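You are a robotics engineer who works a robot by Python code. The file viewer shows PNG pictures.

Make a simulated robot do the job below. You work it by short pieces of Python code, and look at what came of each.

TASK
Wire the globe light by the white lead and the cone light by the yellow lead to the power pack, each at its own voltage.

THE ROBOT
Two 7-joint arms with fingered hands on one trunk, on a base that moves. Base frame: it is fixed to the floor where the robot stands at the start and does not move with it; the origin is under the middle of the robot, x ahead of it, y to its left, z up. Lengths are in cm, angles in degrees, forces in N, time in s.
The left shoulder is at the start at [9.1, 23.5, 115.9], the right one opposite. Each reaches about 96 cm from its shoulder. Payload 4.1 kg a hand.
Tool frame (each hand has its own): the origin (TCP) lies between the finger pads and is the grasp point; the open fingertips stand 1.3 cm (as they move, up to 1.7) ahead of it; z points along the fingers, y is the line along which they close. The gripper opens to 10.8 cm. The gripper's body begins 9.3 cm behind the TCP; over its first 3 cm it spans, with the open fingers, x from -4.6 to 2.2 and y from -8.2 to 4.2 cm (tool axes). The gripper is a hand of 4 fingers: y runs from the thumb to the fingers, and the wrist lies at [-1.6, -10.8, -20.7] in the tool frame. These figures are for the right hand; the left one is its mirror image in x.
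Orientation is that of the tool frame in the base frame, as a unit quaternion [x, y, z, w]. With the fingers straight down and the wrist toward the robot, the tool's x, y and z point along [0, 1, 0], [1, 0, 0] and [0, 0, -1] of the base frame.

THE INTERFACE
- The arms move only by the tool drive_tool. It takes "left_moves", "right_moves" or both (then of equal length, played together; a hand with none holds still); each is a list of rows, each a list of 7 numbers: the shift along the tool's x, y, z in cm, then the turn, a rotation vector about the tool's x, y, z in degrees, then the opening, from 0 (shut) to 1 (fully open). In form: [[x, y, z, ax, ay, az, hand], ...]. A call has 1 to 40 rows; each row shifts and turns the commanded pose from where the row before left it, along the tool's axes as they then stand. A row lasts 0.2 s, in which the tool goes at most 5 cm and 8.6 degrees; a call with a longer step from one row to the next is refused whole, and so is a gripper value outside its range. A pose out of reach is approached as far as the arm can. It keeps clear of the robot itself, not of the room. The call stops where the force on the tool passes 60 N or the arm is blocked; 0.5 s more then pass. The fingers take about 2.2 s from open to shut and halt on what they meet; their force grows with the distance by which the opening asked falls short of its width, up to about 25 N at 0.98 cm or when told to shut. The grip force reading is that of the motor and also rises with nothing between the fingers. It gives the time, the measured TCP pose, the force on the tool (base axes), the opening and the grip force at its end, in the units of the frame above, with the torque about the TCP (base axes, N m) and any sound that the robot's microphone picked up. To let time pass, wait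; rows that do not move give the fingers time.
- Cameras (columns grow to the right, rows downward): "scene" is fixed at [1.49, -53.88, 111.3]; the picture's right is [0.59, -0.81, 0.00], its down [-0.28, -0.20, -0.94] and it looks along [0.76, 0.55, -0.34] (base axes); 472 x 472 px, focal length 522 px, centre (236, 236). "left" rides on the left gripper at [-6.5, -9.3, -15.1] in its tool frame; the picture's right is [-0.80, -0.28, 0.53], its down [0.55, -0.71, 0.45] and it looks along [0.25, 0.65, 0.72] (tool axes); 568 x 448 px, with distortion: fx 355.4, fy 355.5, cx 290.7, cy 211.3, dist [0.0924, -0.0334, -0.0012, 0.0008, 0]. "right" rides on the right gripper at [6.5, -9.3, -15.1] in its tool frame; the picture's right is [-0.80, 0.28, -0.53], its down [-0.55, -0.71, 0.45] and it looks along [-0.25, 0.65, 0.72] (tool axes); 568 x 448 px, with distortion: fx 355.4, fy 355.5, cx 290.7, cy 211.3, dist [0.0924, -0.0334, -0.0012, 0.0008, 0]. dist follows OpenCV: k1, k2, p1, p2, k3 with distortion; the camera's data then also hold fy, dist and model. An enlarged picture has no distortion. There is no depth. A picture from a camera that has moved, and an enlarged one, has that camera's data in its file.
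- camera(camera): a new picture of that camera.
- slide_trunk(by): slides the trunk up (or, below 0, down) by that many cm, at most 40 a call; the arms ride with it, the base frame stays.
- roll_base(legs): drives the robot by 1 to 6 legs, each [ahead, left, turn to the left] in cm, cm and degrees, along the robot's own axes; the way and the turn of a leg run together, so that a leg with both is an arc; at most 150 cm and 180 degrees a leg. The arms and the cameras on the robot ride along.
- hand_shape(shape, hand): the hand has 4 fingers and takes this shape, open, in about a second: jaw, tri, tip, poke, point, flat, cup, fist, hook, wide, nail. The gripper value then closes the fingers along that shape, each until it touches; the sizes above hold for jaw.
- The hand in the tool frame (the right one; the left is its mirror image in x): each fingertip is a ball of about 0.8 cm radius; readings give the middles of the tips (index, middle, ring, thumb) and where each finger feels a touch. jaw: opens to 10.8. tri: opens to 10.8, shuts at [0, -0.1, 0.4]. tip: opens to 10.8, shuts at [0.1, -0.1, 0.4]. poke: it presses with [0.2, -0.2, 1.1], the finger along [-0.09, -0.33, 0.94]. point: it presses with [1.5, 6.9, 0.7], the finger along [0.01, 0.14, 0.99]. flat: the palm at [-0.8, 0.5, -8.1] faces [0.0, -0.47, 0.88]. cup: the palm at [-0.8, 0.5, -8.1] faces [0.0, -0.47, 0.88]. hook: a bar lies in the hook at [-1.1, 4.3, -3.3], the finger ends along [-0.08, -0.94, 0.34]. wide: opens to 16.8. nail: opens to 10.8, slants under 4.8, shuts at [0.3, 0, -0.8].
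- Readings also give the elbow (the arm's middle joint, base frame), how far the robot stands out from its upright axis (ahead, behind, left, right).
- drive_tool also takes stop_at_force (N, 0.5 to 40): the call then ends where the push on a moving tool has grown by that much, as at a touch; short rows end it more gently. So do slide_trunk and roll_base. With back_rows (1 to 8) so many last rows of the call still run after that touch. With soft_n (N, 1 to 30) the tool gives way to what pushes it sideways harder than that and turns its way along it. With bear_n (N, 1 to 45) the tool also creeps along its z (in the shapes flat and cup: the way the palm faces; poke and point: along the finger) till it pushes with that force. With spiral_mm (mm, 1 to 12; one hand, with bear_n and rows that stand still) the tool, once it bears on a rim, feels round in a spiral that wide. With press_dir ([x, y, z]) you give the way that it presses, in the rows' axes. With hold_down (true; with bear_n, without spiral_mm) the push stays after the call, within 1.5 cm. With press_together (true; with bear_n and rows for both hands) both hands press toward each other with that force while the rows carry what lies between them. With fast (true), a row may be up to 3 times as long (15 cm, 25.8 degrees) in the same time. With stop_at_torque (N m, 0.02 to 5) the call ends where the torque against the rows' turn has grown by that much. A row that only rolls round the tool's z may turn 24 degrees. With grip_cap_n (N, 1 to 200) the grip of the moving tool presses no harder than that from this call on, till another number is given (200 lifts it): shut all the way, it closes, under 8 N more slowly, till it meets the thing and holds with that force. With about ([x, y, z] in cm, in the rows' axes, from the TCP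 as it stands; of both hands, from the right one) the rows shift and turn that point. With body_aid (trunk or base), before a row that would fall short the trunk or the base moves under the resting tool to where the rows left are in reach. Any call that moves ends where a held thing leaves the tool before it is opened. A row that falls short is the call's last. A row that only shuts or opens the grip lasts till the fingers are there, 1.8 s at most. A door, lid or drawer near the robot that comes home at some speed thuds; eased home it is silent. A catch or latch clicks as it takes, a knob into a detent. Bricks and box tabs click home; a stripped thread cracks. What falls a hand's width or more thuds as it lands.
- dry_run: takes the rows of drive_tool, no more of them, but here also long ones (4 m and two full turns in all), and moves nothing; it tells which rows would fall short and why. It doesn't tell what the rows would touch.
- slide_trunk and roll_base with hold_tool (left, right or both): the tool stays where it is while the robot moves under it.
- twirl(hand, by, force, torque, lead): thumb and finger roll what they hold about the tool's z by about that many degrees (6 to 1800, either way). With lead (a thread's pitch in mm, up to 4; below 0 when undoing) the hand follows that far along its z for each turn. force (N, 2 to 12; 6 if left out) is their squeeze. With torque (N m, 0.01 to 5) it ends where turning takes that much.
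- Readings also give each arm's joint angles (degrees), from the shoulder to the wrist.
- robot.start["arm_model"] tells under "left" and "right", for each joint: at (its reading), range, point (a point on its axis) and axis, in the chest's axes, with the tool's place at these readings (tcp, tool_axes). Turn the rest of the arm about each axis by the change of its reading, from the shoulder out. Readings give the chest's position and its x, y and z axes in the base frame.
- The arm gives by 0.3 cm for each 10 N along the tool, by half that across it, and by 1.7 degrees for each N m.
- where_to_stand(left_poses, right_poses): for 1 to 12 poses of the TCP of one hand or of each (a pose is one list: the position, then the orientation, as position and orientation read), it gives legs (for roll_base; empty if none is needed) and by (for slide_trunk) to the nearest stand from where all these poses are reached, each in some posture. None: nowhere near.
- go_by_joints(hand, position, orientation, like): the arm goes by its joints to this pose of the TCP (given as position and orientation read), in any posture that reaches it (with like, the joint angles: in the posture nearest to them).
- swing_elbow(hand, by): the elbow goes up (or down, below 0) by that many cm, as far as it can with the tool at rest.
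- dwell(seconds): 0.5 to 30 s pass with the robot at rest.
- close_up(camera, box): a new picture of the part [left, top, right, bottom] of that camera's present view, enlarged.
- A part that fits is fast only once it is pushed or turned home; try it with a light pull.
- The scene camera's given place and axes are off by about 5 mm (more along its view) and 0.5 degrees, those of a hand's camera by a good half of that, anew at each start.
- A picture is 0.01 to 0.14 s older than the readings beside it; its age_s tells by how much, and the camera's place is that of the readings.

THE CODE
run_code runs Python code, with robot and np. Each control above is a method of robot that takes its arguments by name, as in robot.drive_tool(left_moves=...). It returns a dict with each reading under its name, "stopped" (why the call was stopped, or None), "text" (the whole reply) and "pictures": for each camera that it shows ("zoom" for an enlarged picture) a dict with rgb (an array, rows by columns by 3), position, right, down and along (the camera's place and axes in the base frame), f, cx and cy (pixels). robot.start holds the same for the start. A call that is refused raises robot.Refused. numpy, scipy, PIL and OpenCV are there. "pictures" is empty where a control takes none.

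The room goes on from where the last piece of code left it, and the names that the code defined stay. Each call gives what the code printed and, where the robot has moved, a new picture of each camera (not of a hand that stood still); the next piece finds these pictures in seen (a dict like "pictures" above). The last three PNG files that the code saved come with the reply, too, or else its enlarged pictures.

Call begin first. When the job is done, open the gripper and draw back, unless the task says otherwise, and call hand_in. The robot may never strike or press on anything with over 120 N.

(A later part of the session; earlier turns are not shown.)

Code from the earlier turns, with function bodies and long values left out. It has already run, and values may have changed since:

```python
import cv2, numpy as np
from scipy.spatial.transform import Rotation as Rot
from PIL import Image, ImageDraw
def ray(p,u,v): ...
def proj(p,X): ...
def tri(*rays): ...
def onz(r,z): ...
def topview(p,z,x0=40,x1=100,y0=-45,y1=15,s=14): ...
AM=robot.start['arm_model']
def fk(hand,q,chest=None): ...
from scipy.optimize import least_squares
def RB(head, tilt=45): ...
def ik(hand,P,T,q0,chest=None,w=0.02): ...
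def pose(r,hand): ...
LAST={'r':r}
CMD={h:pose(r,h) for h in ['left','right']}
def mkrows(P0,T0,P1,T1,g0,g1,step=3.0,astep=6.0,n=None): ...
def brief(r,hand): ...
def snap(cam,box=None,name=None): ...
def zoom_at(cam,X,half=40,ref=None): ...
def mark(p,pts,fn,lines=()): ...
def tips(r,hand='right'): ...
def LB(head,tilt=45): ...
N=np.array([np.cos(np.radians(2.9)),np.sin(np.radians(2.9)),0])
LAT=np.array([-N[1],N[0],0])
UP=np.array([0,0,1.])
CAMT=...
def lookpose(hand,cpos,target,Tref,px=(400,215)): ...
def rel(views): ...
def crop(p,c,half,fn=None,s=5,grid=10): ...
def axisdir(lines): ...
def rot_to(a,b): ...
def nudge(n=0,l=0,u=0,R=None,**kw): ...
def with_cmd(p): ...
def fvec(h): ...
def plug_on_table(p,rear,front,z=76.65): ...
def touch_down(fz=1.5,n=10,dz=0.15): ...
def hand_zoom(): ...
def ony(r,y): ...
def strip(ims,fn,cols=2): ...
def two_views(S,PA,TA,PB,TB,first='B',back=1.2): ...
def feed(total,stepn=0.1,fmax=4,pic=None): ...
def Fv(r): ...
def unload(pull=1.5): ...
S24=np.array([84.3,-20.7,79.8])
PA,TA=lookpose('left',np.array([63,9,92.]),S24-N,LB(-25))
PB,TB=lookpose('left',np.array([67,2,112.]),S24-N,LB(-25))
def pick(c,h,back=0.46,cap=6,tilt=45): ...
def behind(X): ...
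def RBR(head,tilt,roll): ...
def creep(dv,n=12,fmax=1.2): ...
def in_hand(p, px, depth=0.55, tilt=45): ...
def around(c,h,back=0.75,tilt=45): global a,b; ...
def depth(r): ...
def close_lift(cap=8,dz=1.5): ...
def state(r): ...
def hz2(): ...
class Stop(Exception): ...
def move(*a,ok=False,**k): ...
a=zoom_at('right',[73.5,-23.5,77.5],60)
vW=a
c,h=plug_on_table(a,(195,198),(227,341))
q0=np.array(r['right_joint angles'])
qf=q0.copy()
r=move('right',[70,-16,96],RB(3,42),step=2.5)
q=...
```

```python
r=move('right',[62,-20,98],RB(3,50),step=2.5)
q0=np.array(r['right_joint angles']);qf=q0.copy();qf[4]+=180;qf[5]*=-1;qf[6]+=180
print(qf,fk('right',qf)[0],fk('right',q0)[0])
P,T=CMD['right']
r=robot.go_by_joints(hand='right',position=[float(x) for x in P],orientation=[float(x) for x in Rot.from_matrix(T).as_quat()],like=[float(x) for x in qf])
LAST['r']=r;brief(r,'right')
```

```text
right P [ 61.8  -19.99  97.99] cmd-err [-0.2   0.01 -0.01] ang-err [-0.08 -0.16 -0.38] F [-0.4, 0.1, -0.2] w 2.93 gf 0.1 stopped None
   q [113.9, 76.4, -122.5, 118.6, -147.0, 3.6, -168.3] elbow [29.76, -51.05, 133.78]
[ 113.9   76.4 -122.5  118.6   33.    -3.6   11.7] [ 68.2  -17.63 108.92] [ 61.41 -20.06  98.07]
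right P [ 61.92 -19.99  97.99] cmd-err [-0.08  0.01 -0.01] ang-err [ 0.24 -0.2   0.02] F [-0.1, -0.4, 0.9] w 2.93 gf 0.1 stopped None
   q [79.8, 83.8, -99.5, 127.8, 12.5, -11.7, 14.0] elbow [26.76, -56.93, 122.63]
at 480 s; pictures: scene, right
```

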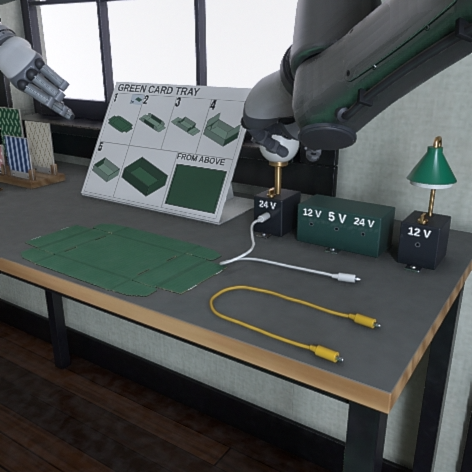

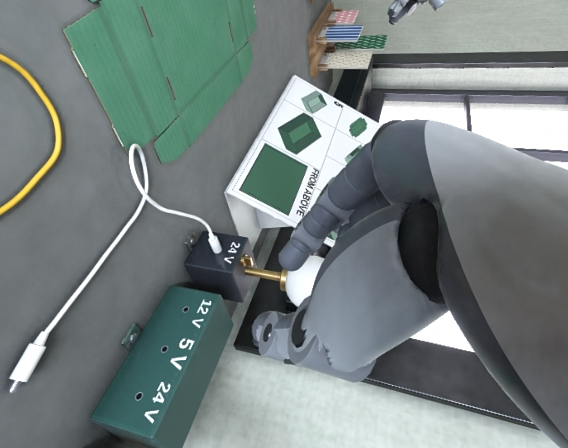

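```python
def axes(hand,q):
    m=AM[hand];R=np.eye(3);out=[]
    C=np.array(robot.start['chest axes']).T
    for i in range(7):
        a=np.array(m['axis'][i]);a/=np.linalg.norm(a);out.append(C@R@a)
        R=R@Rot.from_rotvec(a*np.radians(q[i]-m['at'][i])).as_matrix()
    return out
q=np.array(r['right_joint angles']);pts=fk('right',q)[2];ax=axes('right',q)
print(pts[4],pts[5],pts[6],ax[5])
p=snap('scene')
mark(p,[pts[5]]+[pts[5]+k*ax[5]*np.sign(-ax[5][2]) for k in (5,10,15)],'a.png')
for n,P,hd,t,qq in [('W',[73,-24,77],-72,60,[91.73,25.74,-123.91,78.59,36.6,-73.51,64.8]),('p24',[82.5,-21,80],3,60,[88.58,44.59,-115.48,71.6,16,0,8])]:
    def res(x):
        p_,t_,pp=fk('right',x);return np.r_[p_-P,np.degrees(Rot.from_matrix(t_@RB(hd,t).T).as_rotvec())*.5,0.01*(x-qq)]
    x=least_squares(res,qq).x;print(n,x,fk('right',x)[2][5],axes('right',x)[5])
```

```text
[ 34.07 -50.46 117.26] [ 47.22 -31.76 112.4 ] [ 50.43 -28.28 109.6 ] [0.5  0.22 0.84]
W [  84.85   32.03 -128.71   91.43   25.12  -80.04   77.13] [ 57.43 -11.06  88.75] [0.62 0.62 0.49]
p24 [ 54.79  49.74 -78.94  72.68  12.81   8.51  -8.74] [ 66.   -32.7   91.78] [ 0.58 -0.09  0.81]
at 480 s; pictures: a.png
```

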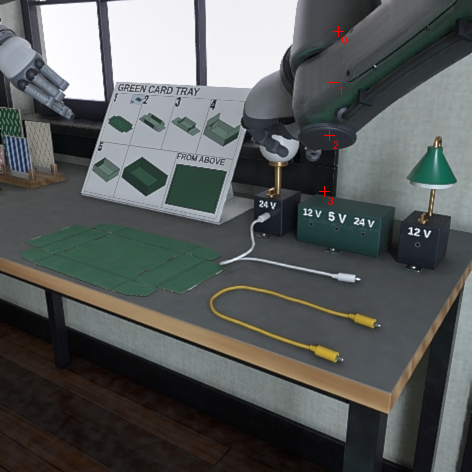

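```python
def clear(r):
    q=np.array(r['right_joint angles']);ch=(np.array(r['chest position']),np.array(r['chest axes']).T)
    P,T,pts=fk('right',q,ch);a6=axes('right',q)[5]
    cap=pts[5]-10*a6;low=cap[2]-4*np.sqrt(1-a6[2]**2)
    cam=P+T@CAMT['right']['pos']
    print('   cap',cap,'low',round(low,1),'cam',cam,'elbow',r['right_elbow'],'q',q)
r=move('right',[70,-22,90],RB(-40,50),step=2.5,stop_at_force=6,quiet=True);clear(r)
f=fvec(h);P=c-0.6*f;P[2]=84
r=move('right',P,RB(h,55),step=2,stop_at_force=6,quiet=True);clear(r)
P[2]=80
r=move('right',P,RB(h,60),step=1,stop_at_force=4);clear(r)
camp=CMD['right'][0]+CMD['right'][1]@CAMT['right']['pos']
b=zoom_at('scene',camp-[0,0,1.5],40);mark(b,[camp,[camp[0],camp[1],76]],'b.png')
a=zoom_at('right',c+[0,0,1],60);Image.fromarray(a['rgb']).save('a.png')
```

```text
cap [ 46.75 -23.26  96.34] low 94.2 cam [ 51.86 -19.1   94.92] elbow [36.39, -50.13, 113.7] q [ 69.5  61.9 -91.8 117.3   7.5 -60.   38.4]
   cap [ 51.71 -13.13  89.52] low 87.1 cam [ 58.94 -10.58  87.53] elbow [42.21, -40.25, 106.82] q [ 68.   42.2 -91.9  98.1  13.4 -89.6  50.5]
right P [ 73.15 -23.38  80.01] cmd-err [ 0.1  -0.06  0.01] ang-err [ 0.14  0.09 -0.21] F [-0.3, -0.2, 0.2] w 2.93 gf 0.1 stopped None
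   q [66.0, 38.4, -96.3, 92.2, 8.8, -90.0, 52.4] elbow [42.72, -38.11, 104.62]
   cap [ 51.53 -13.42  84.25] low 81.7 cam [ 58.93 -10.79  82.13] elbow [42.72, -38.11, 104.62] q [ 66.   38.4 -96.3  92.2   8.8 -90.   52.4]
at 491 s; pictures: scene, right, b.png, a.png
```

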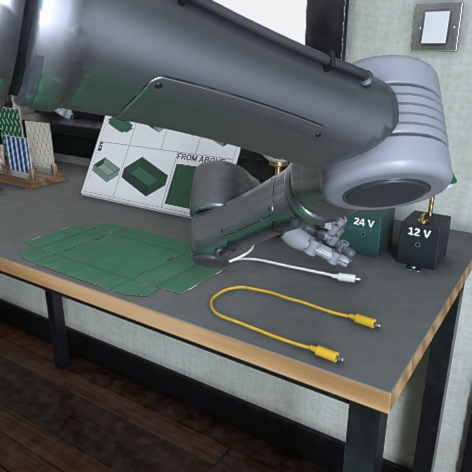

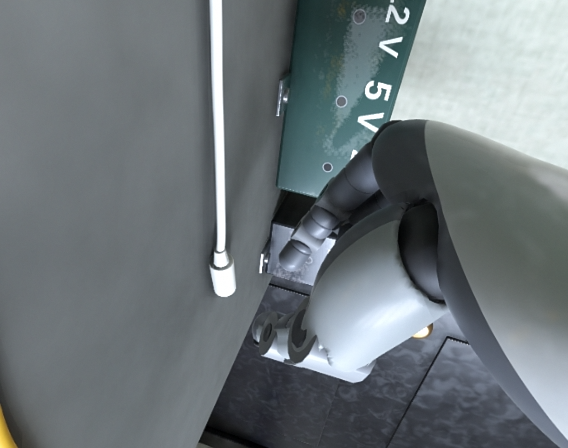

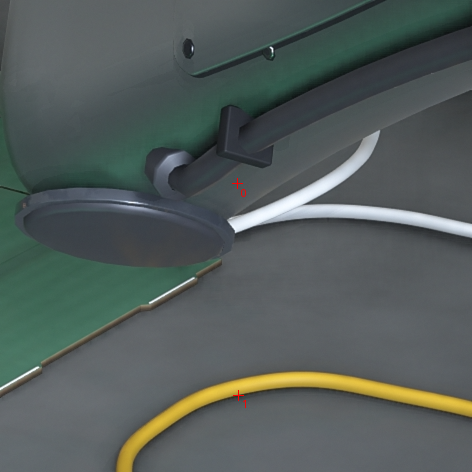

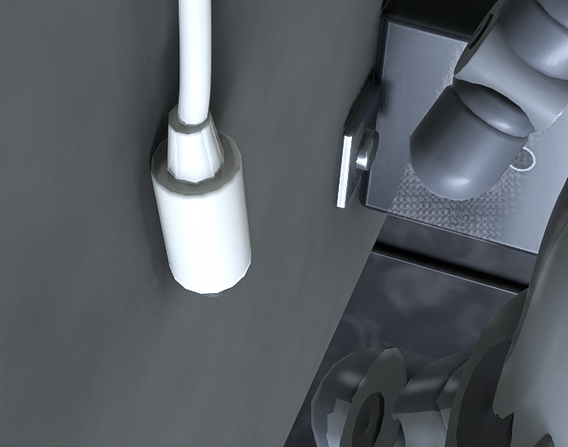

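```python
r=robot.swing_elbow(hand='right',by=10);LAST['r']=r;brief(r,'right');clear(r)
PL3,TL3=lookpose('left',np.array([64,38,84.]),[62,-14,79],LB(-45));print(PL3,PL3+TL3@np.array([1.6,-10.8,-20.7]))
r=move('left',PL3,TL3,quiet=True,stop_at_force=5)
r=move('right',CMD['right'][0]+[0,0,-1.5],None,step=0.5,stop_at_force=3,quiet=True);clear(r)
camp=CMD['right'][0]+CMD['right'][1]@CAMT['right']['pos']
zl=zoom_at('left',[63,-14,80],75);Image.fromarray(zl['rgb']).save('b.png')
a=zoom_at('right',c+[0,0,1],60);Image.fromarray(a['rgb']).save('a.png')
```

```text
right P [ 73.21 -23.45  79.93] cmd-err [ 0.16 -0.13 -0.07] ang-err [-0.   -0.17  0.02] F [0.1, 0.0, -0.1] w 2.93 gf 0.1 stopped None
   q [83.6, 35.3, -122.2, 94.6, 23.3, -83.9, 72.1] elbow [45.83, -33.94, 114.18]
   cap [ 51.04 -15.92  86.38] low 83.1 cam [ 58.93 -10.64  82.12] elbow [45.83, -33.94, 114.18] q [  83.6   35.3 -122.2   94.6   23.3  -83.9   72.1]
[66.57 19.66 87.7 ] [66.78 42.58 92.4 ]
   cap [ 51.03 -15.84  85.01] low 81.7 cam [ 58.92 -10.53  80.69] elbow [46.07, -33.5, 112.67] q [  82.1   34.3 -122.2   93.    22.6  -83.8   72.4]
at 500 s; pictures: scene, right, left, b.png, a.png
```

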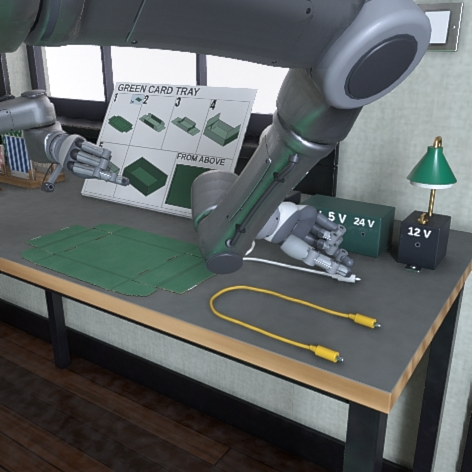

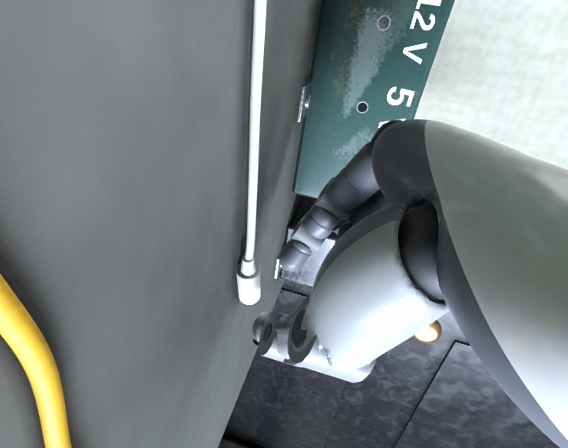

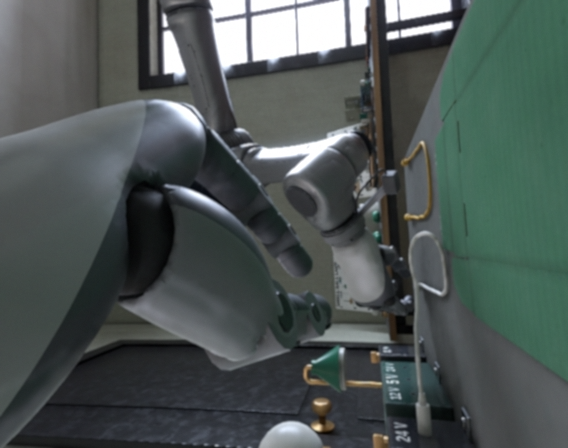

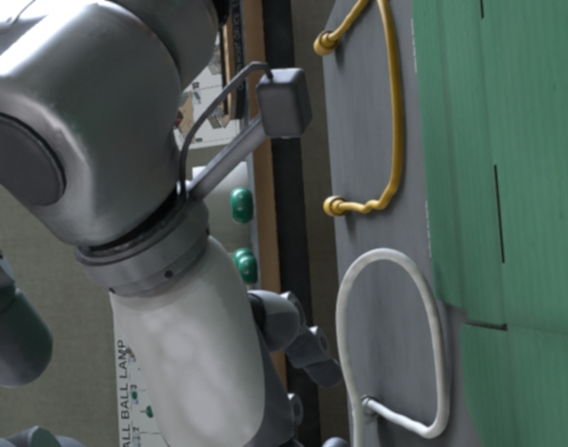

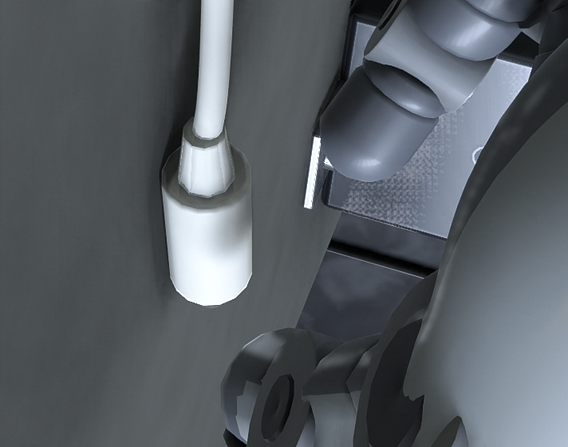

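```python
A=tri(ray(with_cmd(vW),195,198),ray(with_cmd(a),207,178));B=tri(ray(with_cmd(vW),227,341),ray(with_cmd(a),210,272));print(A,B)
c2,h2=plug_on_table(a,(207,178),(210,272))
TILT=64
f=fvec(h);P=c-0.75*f;P[2]=78.3
r=move('right',P,RB(h,TILT),0.23,step=0.5,astep=3,stop_at_force=3,quiet=True);P[2]=77.35
r=move('right',P,None,step=0.4,stop_at_force=2.5,quiet=True)
r=touch_down(dz=0.12);clear(r)
a=hand_zoom();crop(a,(270,230),200,'a.png',2,20)
b=zoom_at('scene',c+[0,0,1],30);crop(b,(236,256),200,'b.png',2,20)
```

```text
(array([ 72.56, -22.6 ,  76.66]), [0.14, 0.14]) (array([ 73.43, -25.16,  76.62]), [0.14, 0.14])
rear [ 72.19 -22.4   76.65] front [ 72.88 -24.75  76.65] len 2.4493903080712065 heading -73.60890749136786
[ 73.01 -23.18  77.23] [-0.02, 0.12, -0.36] None
[ 73.01 -23.18  77.11] [0.18, 0.11, 0.15] None
[ 73.01 -23.18  76.99] [-0.03, -0.35, -0.06] None
[ 73.01 -23.18  76.87] [-0.42, -0.45, 0.63] [[0.59, 2.05, 0.76], None, None, None]
[ 73.01 -23.18  76.75] [0.1, -0.06, 1.67] [[0.45, 2.13, 1.06], None, None, [0.62, -2.09, 0.72]]
   cap [ 51.08 -15.21  82.25] low 78.9 cam [ 59.06 -10.28  77.85] elbow [46.01, -32.09, 110.43] q [  80.    30.9 -123.6   88.7   21.5  -85.9   71.7]
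at 507 s; pictures: scene, right, a.png, b.png
```

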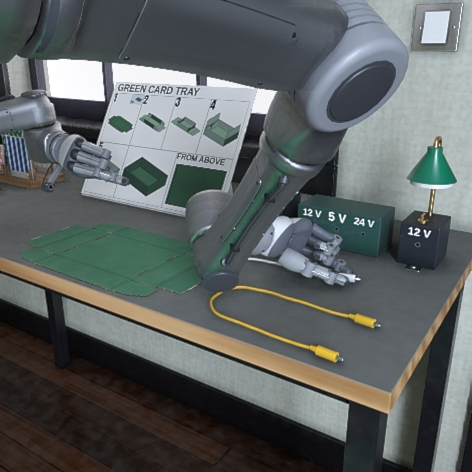

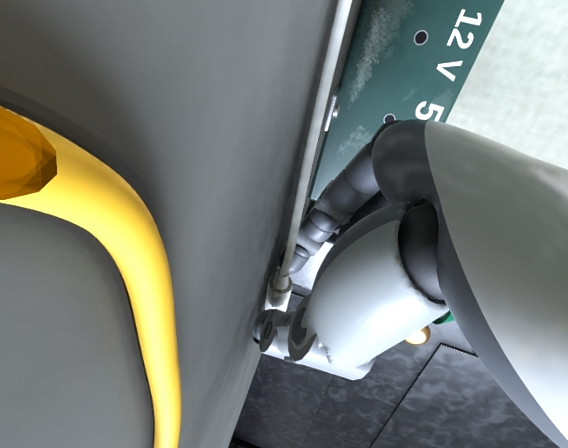

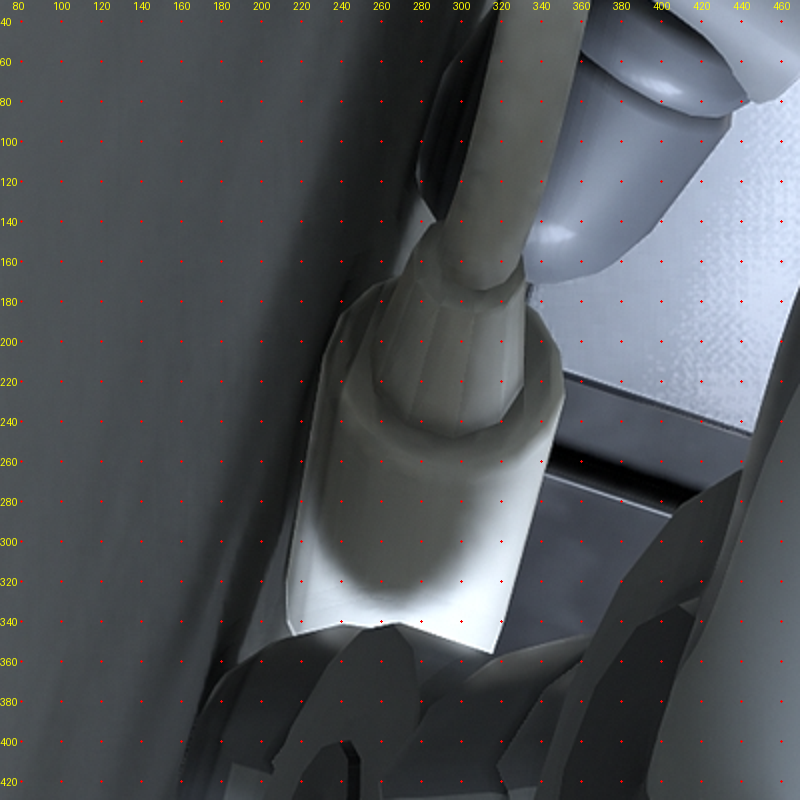

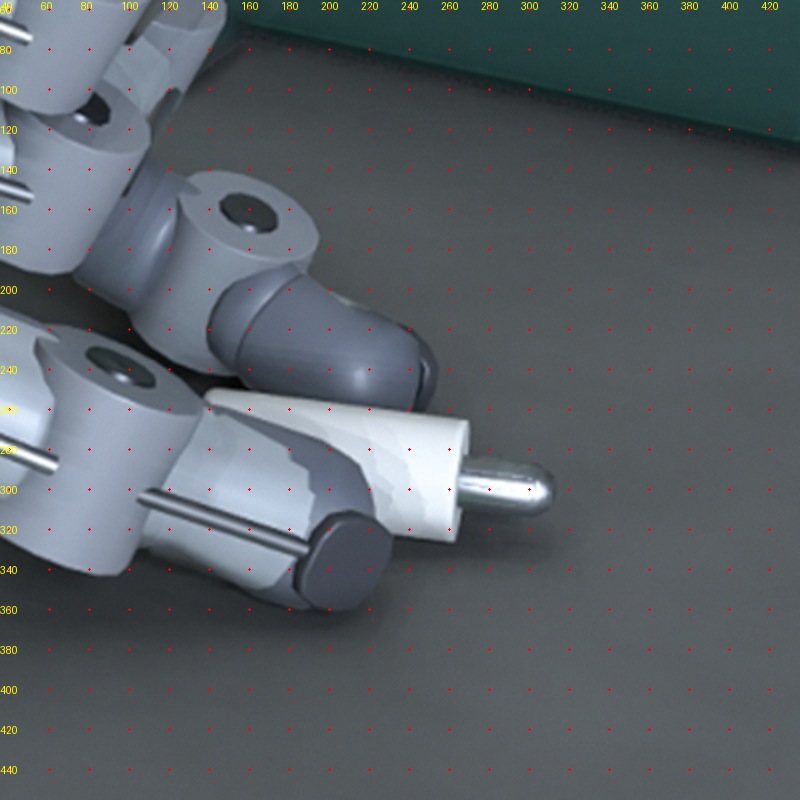

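```python
def depth(r,tilt=None):
    t=r.get('right_touch');tl=np.radians(TILT if tilt is None else tilt)
    if not t or t[0] is None or t[3] is None: return None
    ft=r['right_fingertips'];d=lambda p:p[0]*np.sin(tl)+p[2]*np.cos(tl)
    return round((d(t[0])+d(t[3]))/2,2),round((d(ft[0])+d(ft[3]))/2,2)
r=move('right',CMD['right'][0]+[0,0,0.04],None,None,tail=1,quiet=True)
r=close_lift(cap=5,dz=1.0)
ims=[crop(hand_zoom(),(270,240),120,None,2,20)]
r=move('right',None,None,0.0,tail=5,grip_cap_n=25,quiet=True);state(r)
for i in range(3):
    r=move('right',CMD['right'][0]+[0,0,0.3*(-1)**i],None,tail=12,quiet=True);state(r)
ims.append(crop(hand_zoom(),(270,240),120,None,2,20))
b=zoom_at('scene',c+[0,0,1.5],30);ims.append(crop(b,(220,256),120,None,2,20));strip(ims,'a.png')
```

```text
right P [ 73.1  -23.28  77.91] cmd-err [ 0.09 -0.1   0.12] ang-err [-0.15 -0.01  0.09] F [-0.07, 0.06, -0.54] w 0.33 gf 2.9 stopped None
   q [81.4, 31.7, -123.9, 90.6, 22.2, -86.2, 71.8] elbow [46.44, -32.23, 111.8]
[[0.12, 1.11, 0.44], [-0.95, -0.37, -5.83], [-2.75, -0.61, -6.69], [0.07, -1.31, 0.38]] [[0.1, 0.49, 0.56], None, None, [0.14, -0.72, 0.39]] (np.float64(0.32), np.float64(0.27))
[ 73.01 -23.18  77.79] F [-0.04  0.04 -0.06] w 0.24 gf 12.0 depth (np.float64(0.26), np.float64(0.28)) [[0.04, 0.58, 0.53], None, None, [0.09, -0.64, 0.39]]
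[ 73.01 -23.18  78.09] F [ 0.17 -0.06 -0.07] w 0.25 gf 11.4 depth (np.float64(0.3), np.float64(0.28)) [[0.07, 0.56, 0.51], None, None, [0.16, -0.67, 0.4]]
[ 73.01 -23.18  77.79] F [-0.17  0.03  0.05] w 0.25 gf 11.7 depth (np.float64(0.29), np.float64(0.28)) [[0.05, 0.65, 0.54], None, None, [0.12, -0.73, 0.44]]
[ 73.01 -23.18  78.09] F [ 0.19  0.12 -0.08] w 0.25 gf 11.3 depth (np.float64(0.3), np.float64(0.28)) [[0.09, 0.63, 0.54], None, None, [0.12, -0.72, 0.42]]
at 519 s; pictures: scene, right, a.png
```

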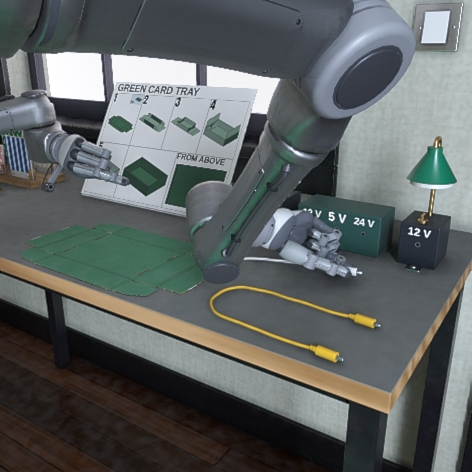

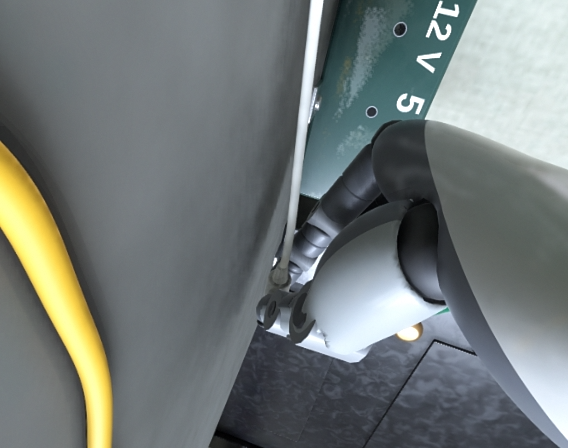

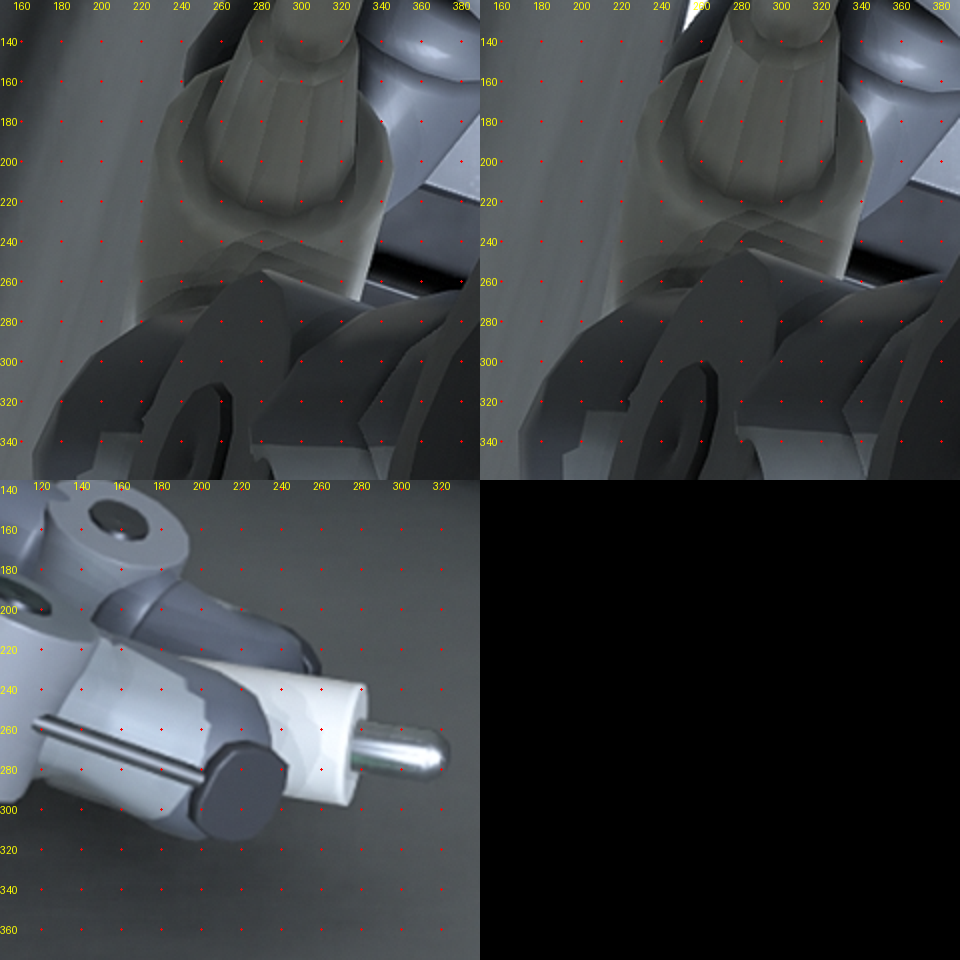

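```python
r=move('left',[66,12,98],LB(-28),quiet=True)
r=move('right',[73.5,-23,80.5],None,step=0.8,quiet=True);state(r)
r=move('right',[75.5,-22,80.5],RB(-45,TILT),step=1.2,astep=4,quiet=True,stop_at_force=4);state(r);clear(r)
r=move('right',[77.5,-21.3,80.5],RB(-20,TILT),step=1.2,astep=4,quiet=True,stop_at_force=4);state(r);clear(r)
r=move('right',[79.8,-21,80.3],RB(2.9,TILT),step=1.0,astep=4,quiet=True,stop_at_force=3,tail=2);state(r);clear(r)
zr=hand_zoom()
zA,zB=two_views(S24,PA,TA,PB,TB,first='A',back=1.4);state(LAST['r'])
crop(zA,(335,210),120,'a.png',3);crop(zB,(335,210),120,'b.png',3);crop(zr,(280,220),100,'c.png',4)
```

```text
[ 73.5 -23.   80.5] F [-0.4  0.2 -0.1] w 0.25 gf 11.7 depth (np.float64(0.26), np.float64(0.28)) [[0.0, 0.66, 0.59], None, None, [0.1, -0.68, 0.38]]
[ 75.5 -22.   80.5] F [-0.4 -0.2 -0.1] w 0.25 gf 11.1 depth (np.float64(0.3), np.float64(0.28)) [[0.09, 0.59, 0.49], None, None, [0.13, -0.65, 0.42]]
   cap [ 52.12 -24.45  85.3 ] low 82.1 cam [ 57.14 -17.03  81.54] elbow [43.87, -39.37, 114.24] q [  80.4   43.1 -123.9   94.8   -5.5  -65.9   66.2]
[ 77.5 -21.3  80.5] F [ 1.   0.3 -0.5] w 0.22 gf 11.1 depth (np.float64(0.23), np.float64(0.28)) [[0.03, 0.59, 0.46], None, None, [0.07, -0.58, 0.4]]
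   cap [ 58.04 -34.24  86.81] low 83.2 cam [ 58.51 -24.49  81.49] elbow [41.09, -44.39, 114.27] q [  77.    51.2 -120.2   85.6  -40.3  -38.    78. ]
[ 79.8 -21.   80.3] F [-0.28  0.05 -0.17] w 0.16 gf 10.9 depth (np.float64(0.28), np.float64(0.24)) [[0.08, 0.64, 0.54], None, None, [0.07, -0.57, 0.42]]
   cap [ 69.21 -37.61  96.24] low 92.8 cam [ 63.54 -31.15  81.42] elbow [42.6, -42.6, 115.99] q [  81.    49.4 -120.2   66.7 -107.4  -29.   138.9]
[ 79.8 -21.   80.3] F [-0.29 -0.18 -0.19] w 0.21 gf 11.7 depth (np.float64(0.26), np.float64(0.23)) [[0.04, 0.59, 0.5], None, None, [0.11, -0.59, 0.4]]
at 533 s; pictures: scene, right, left, a.png, b.png, c.png
```

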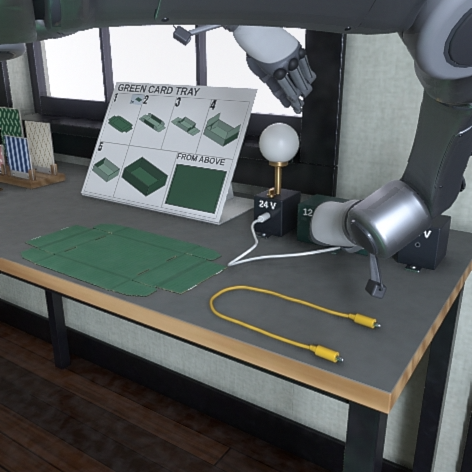

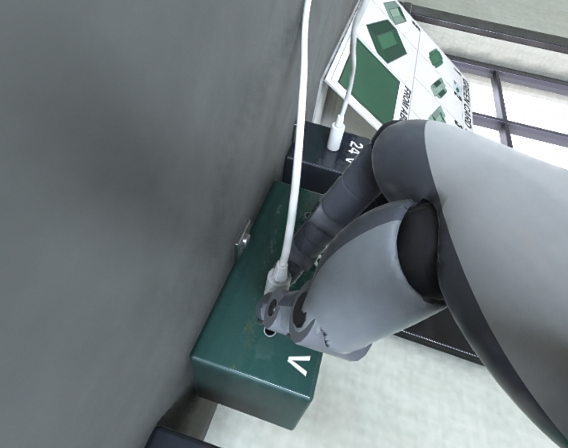

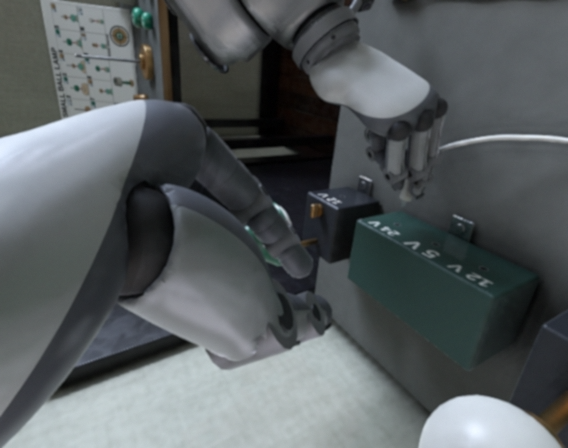

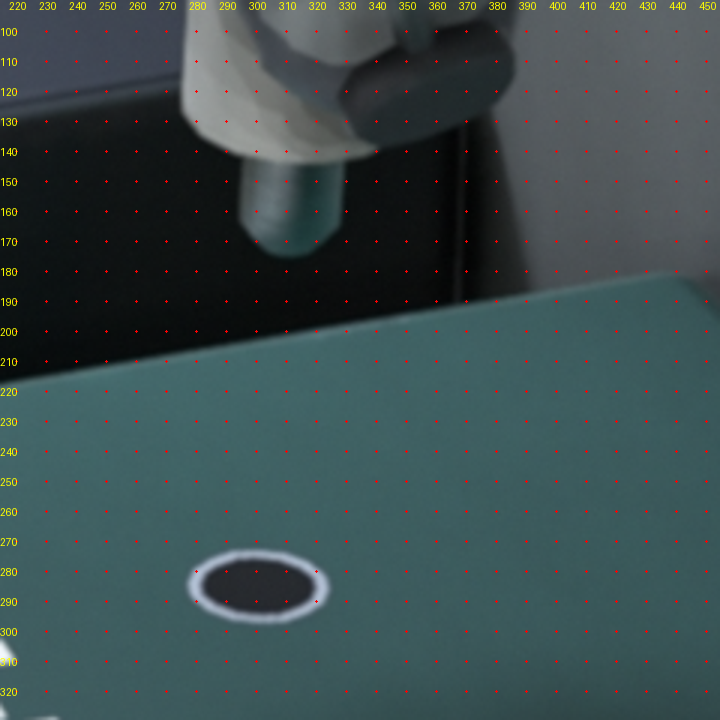

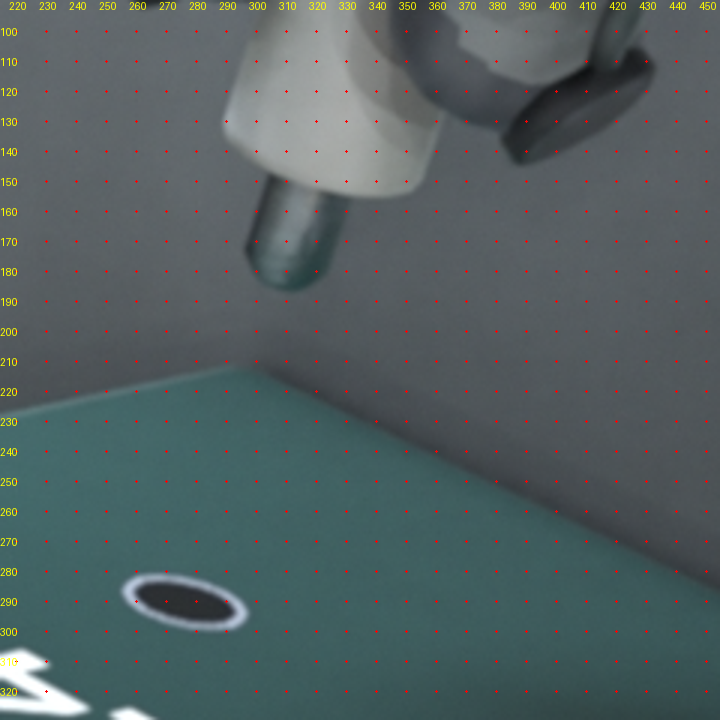

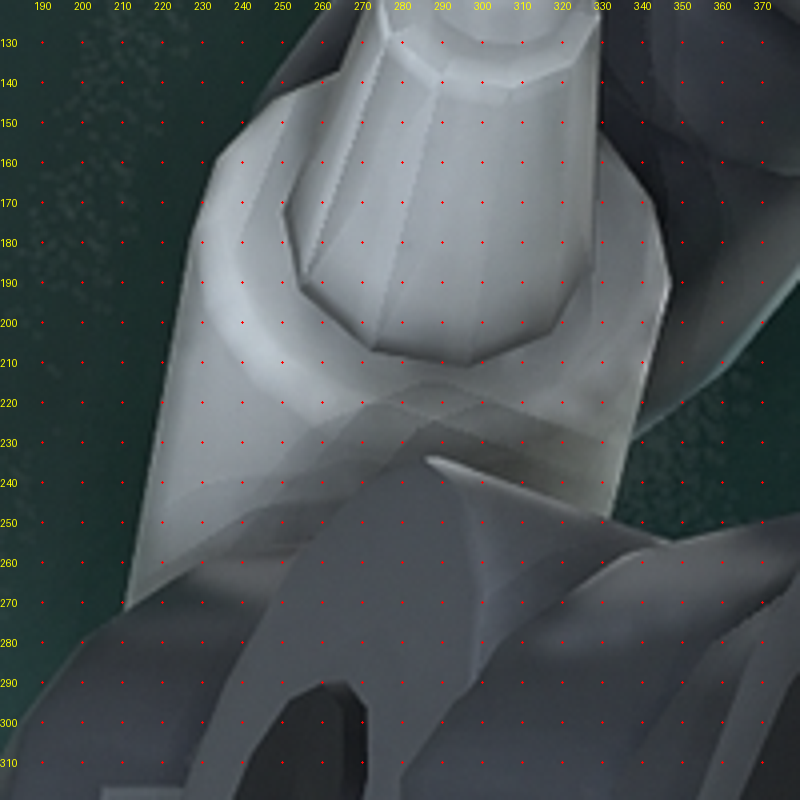

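```python
d=rel([(zA,(311.5,158),(300.7,285)),(zB,(311.5,172),(276,290))])
dd=axisdir([(zr,(227,179),(210.5,271)),(zr,(347,190),(332,248)),(zA,(277,90),(275,124)),(zB,(300,94),(288.5,131)),(zB,(361,130),(354.5,150))])
tl=np.radians(TILT)
TIPB=np.array([0.1,0,0.48])+2.15*np.array([-np.cos(tl),0,np.sin(tl)])
r=nudge(d@N-0.62,d@LAT,d@UP,rot_to(dd,N),stop_at_force=3);state(r)
zA,zB=two_views(S24,PA,TA,PB,TB,first='B',back=0.3)
crop(zA,(305,210),70,'a.png',5);crop(zB,(290,210),70,'b.png',5)
```

```text
tip [ 81.87 -20.9   79.34] [0.09, 0.09] hole [ 84.45 -20.89  79.44] [0.08, 0.08]  hole-tip N,LAT,UP [ 2.57 -0.12  0.1 ]
  plane normal [ 0.   -0.17 -0.98] angle of N out of plane -0.5
  plane normal [ 0.01 -0.06 -1.  ] angle of N out of plane 0.2
  plane normal [-0.02 -0.38  0.92] angle of N out of plane -2.3
  plane normal [-0.04 -0.81  0.58] angle of N out of plane -4.4
  plane normal [-0.03 -0.83  0.56] angle of N out of plane -4.3
dir [ 1.   -0.04  0.01] yaw -2.152996364386656 pitch 0.4114891980313536 res px [-0.04  0.08  0.03 -0.02  0.04]
right P [ 81.95 -21.24  80.36] cmd-err [ 0.17  0.   -0.06] ang-err [-0.24  0.46 -0.24] F [-0.05, 0.0, -0.18] w 0.21 gf 11.3 stopped None
   q [85.0, 45.2, -126.6, 59.3, -116.0, -35.0, 153.2] elbow [43.9, -40.0, 116.51]
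[ 81.78 -21.24  80.42] F [-0.05  0.   -0.18] w 0.21 gf 11.3 depth (np.float64(0.27), np.float64(0.23)) [[0.05, 0.55, 0.45], None, None, [0.1, -0.61, 0.46]]
at 538 s; pictures: scene, right, left, a.png, b.png
```

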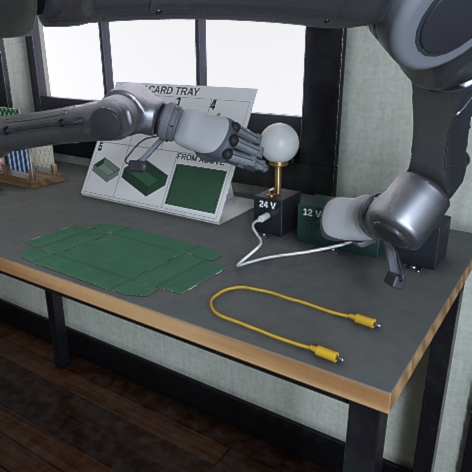

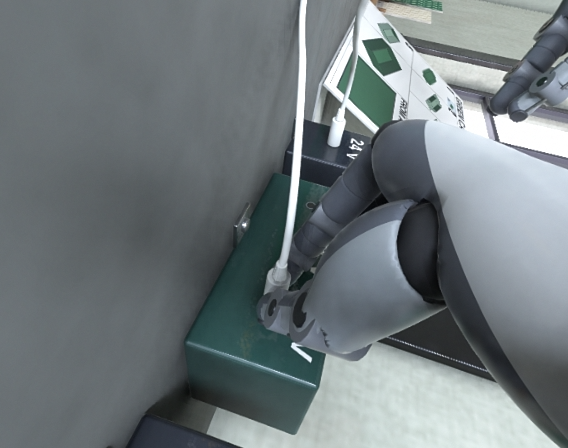

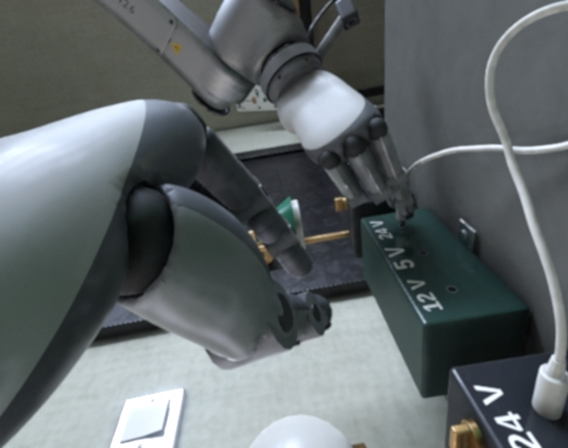

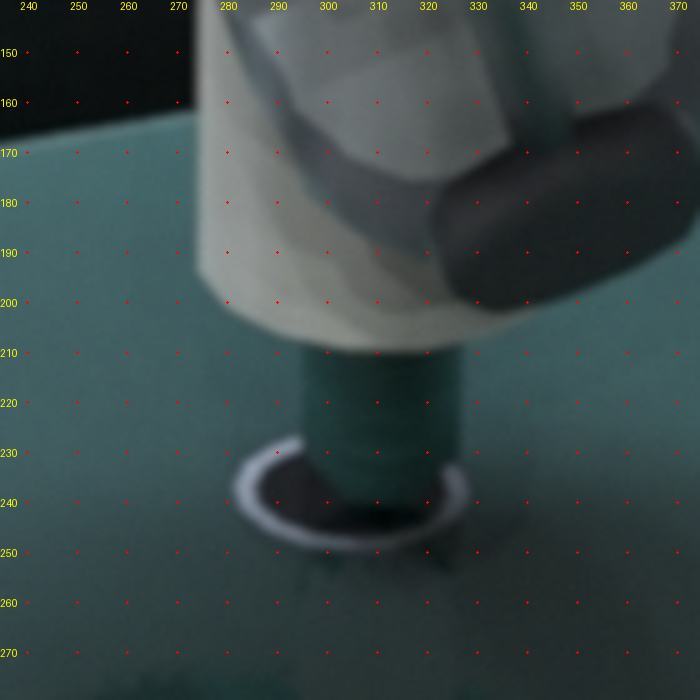

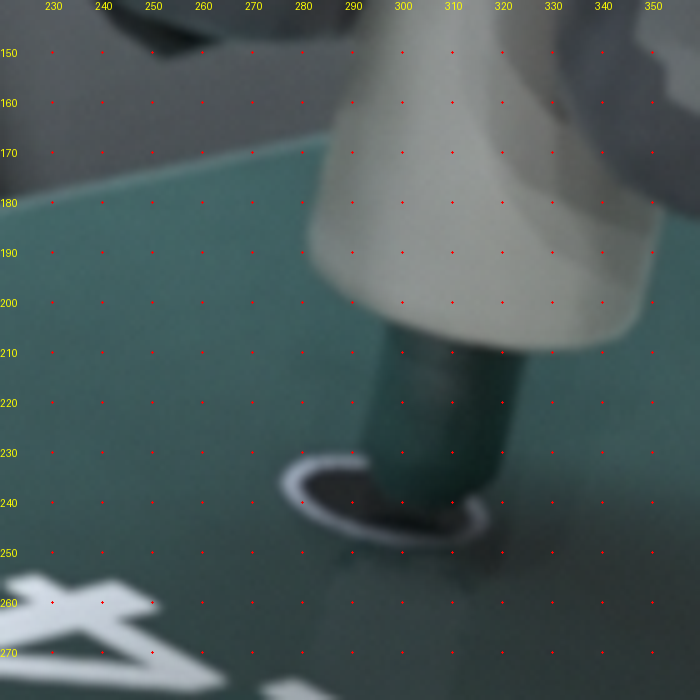

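```python
d=rel([(zA,(310.5,225),(304.7,237.5)),(zB,(305.5,228),(296.3,239.5))])
r=nudge(-0.05,d@LAT,d@UP);state(r)
zA,zB=two_views(S24,PA,TA,PB,TB,first='A',back=0.3)
crop(zA,(305,210),70,'a.png',5);crop(zB,(290,210),70,'b.png',5)
```

```text
tip [ 84.01 -20.5   79.47] [0.04, 0.04] hole [ 84.3  -20.58  79.53] [0.04, 0.04]  hole-tip N,LAT,UP [ 0.29 -0.1   0.06]
right P [ 81.83 -21.36  80.48] cmd-err [ 0.1  -0.02 -0.  ] ang-err [0.09 0.07 0.35] F [0.05, 0.27, -0.03] w 0.2 gf 11.5 stopped None
   q [84.7, 45.3, -126.6, 58.7, -116.5, -36.1, 153.4] elbow [43.86, -40.08, 116.29]
[ 81.73 -21.34  80.48] F [ 0.05  0.27 -0.03] w 0.2 gf 11.5 depth (np.float64(0.29), np.float64(0.23)) [[0.1, 0.6, 0.46], None, None, [0.13, -0.63, 0.4]]
at 540 s; pictures: scene, left, a.png, b.png
```

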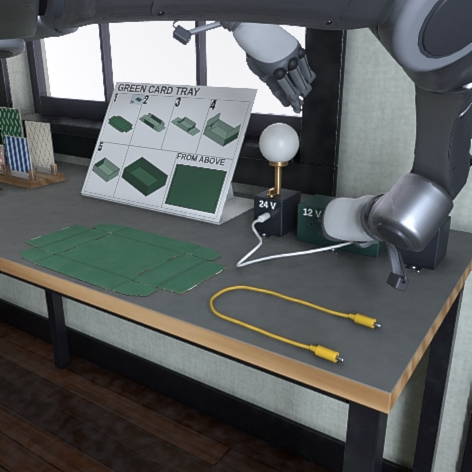

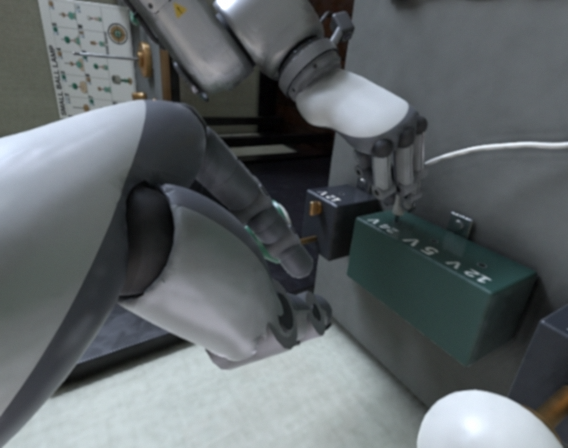

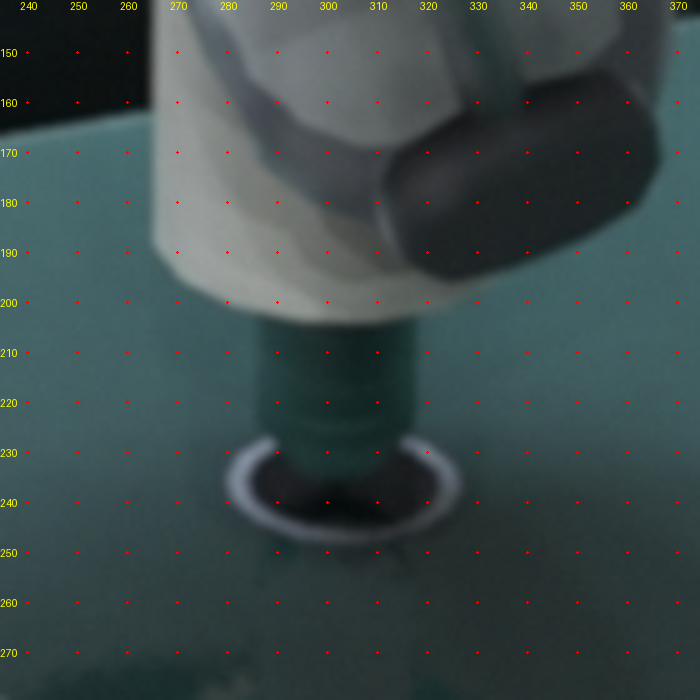

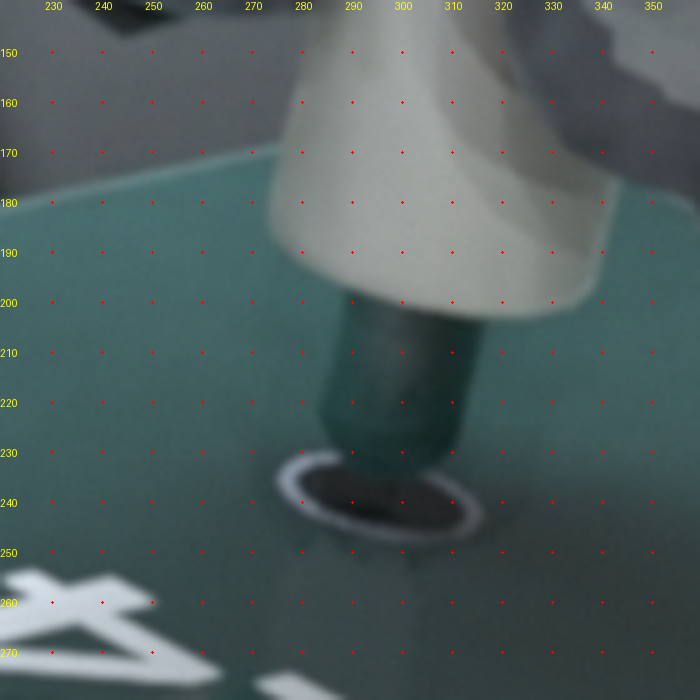

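```python
d=rel([(zA,(301.7,219.5),(303.2,236.2)),(zB,(297.5,221.5),(295.3,238.8))])
r=nudge(0,0.7*(d@LAT),0.7*(d@UP),quiet=True)
r=move('left',PA,TA,quiet=True)
SNAP=[False]
def push(total,fmax=10,stepn=0.1):
    s=0;F=np.zeros(3)
    while s<total-1e-6:
        l=np.clip(0.03*F[1],-0.05,0.05) if abs(F[1])>1.0 else 0
        u=np.clip(0.03*F[2],-0.05,0.05) if abs(F[2])>1.0 else 0
        r=nudge(stepn,l,u,tail=3,quiet=True);s+=stepn;F=Fv(r)
        snd=[x for x in r['text'].split('\n') if 'heard' in x]
        if snd: SNAP[0]=True
        dp=depth(r)
        print(round(s,2),'F',F,'gf',r['right_gripper_force'],'depth',dp and [float(x) for x in dp],snd)
        if -F[0]>fmax or dp is None or dp[0]-dp[1]>0.2: break
    return r
def pushpics(S):
    zA2=zoom_at('left',S-0.3*N,38);return [crop(zA2,(305,190),100,None,2,20),crop(hand_zoom(),(280,220),100,None,2,20)]
r=push(0.7,fmax=6);ims=pushpics(S24)
r=push(0.4,fmax=10);ims+=pushpics(S24);strip(ims,'a.png')
```

```text
tip [ 83.99 -20.7   79.53] [0.0, 0.0] hole [ 84.35 -20.67  79.5 ] [0.02, 0.02]  hole-tip N,LAT,UP [ 0.36  0.01 -0.03]
0.1 F [-0.28 -0.19 -0.16] gf 11.4 depth [0.4, 0.33] []
0.2 F [ 0.07  0.36 -0.15] gf 11.2 depth [0.44, 0.33] []
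0.3 F [ 0.14  0.06 -0.07] gf 11.3 depth [0.42, 0.33] []
0.4 F [ 0.22  0.27 -0.24] gf 11.7 depth [0.49, 0.33] []
0.5 F [-1.54  0.07  0.08] gf 10.9 depth [0.38, 0.26] []
0.6 F [-2.34 -0.52  0.01] gf 25.8 depth [0.36, 0.26] []
0.7 F [-3.1   0.28 -0.18] gf 25.1 depth [0.37, 0.26] []
0.1 F [-4.61  0.18  0.55] gf 24.8 depth [0.39, 0.26] []
0.2 F [-5.08 -0.15  0.5 ] gf 25.0 depth [0.39, 0.26] []
0.3 F [-6.29 -0.21  0.67] gf 24.8 depth [0.34, 0.26] []
0.4 F [-6.07 -0.39  0.46] gf 25.2 depth [0.33, 0.26] []
at 558 s; pictures: scene, right, left, a.png
```

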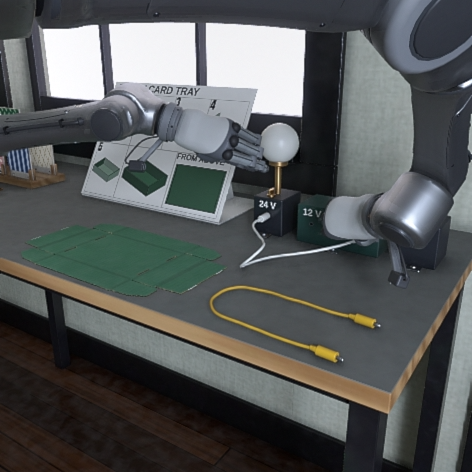

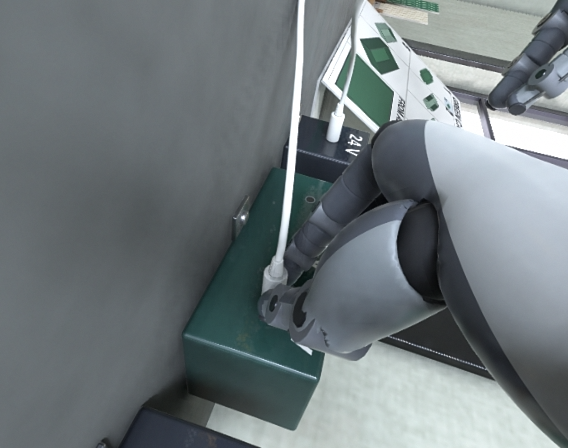

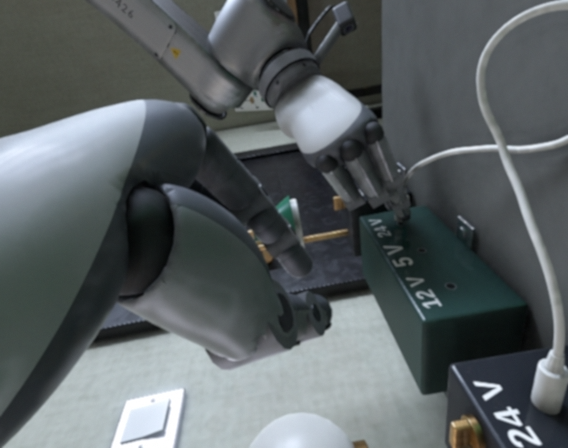

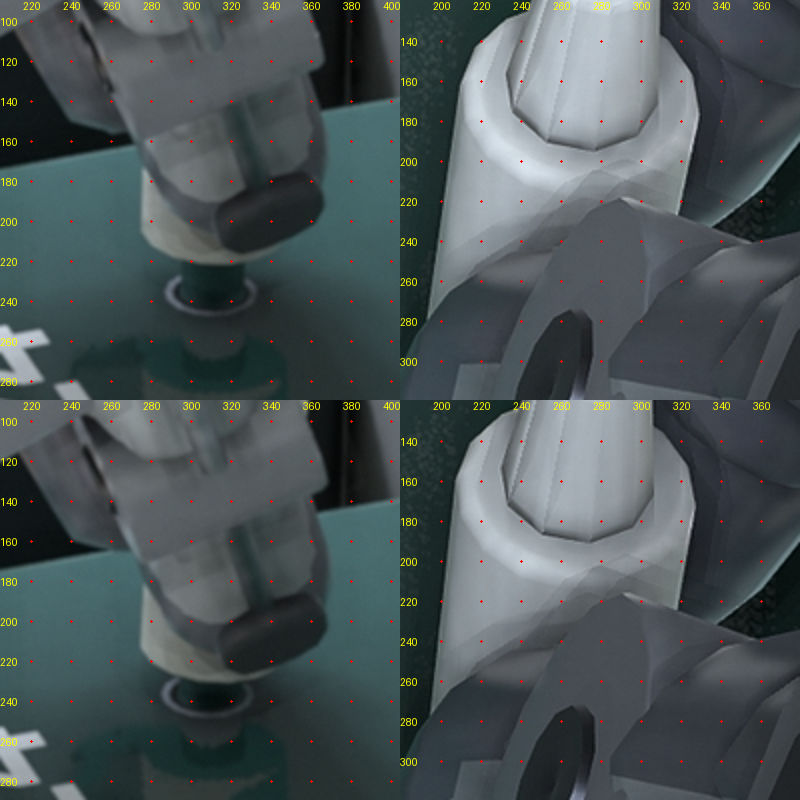

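```python
r=push(1.3,fmax=14);ims=pushpics(S24);strip(ims,'a.png');print(SNAP)
```

```text
0.1 F [-7.89  0.25  0.95] gf 25.1 depth [0.39, 0.26] []
0.2 F [-9.66 -0.62  0.85] gf 25.1 depth [0.37, 0.26] []
0.3 F [-11.3    0.09   1.29] gf 25.6 depth [0.37, 0.26] []
0.4 F [-9.86 -0.2   1.36] gf 25.1 depth [0.36, 0.26] []
0.5 F [-8.94  0.58  0.83] gf 24.7 depth [0.36, 0.26] ['heard: snap']
0.6 F [-9.26 -0.15  0.94] gf 25.2 depth [0.35, 0.26] []
0.7 F [-9.48 -0.02  1.41] gf 24.5 depth [0.39, 0.26] []
0.8 F [-13.57  -0.42   1.29] gf 24.8 depth [0.41, 0.26] []
0.9 F [-15.02  -0.75   1.46] gf 25.5 depth [0.42, 0.26] []
[True]
at 566 s; pictures: scene, right, a.png
```

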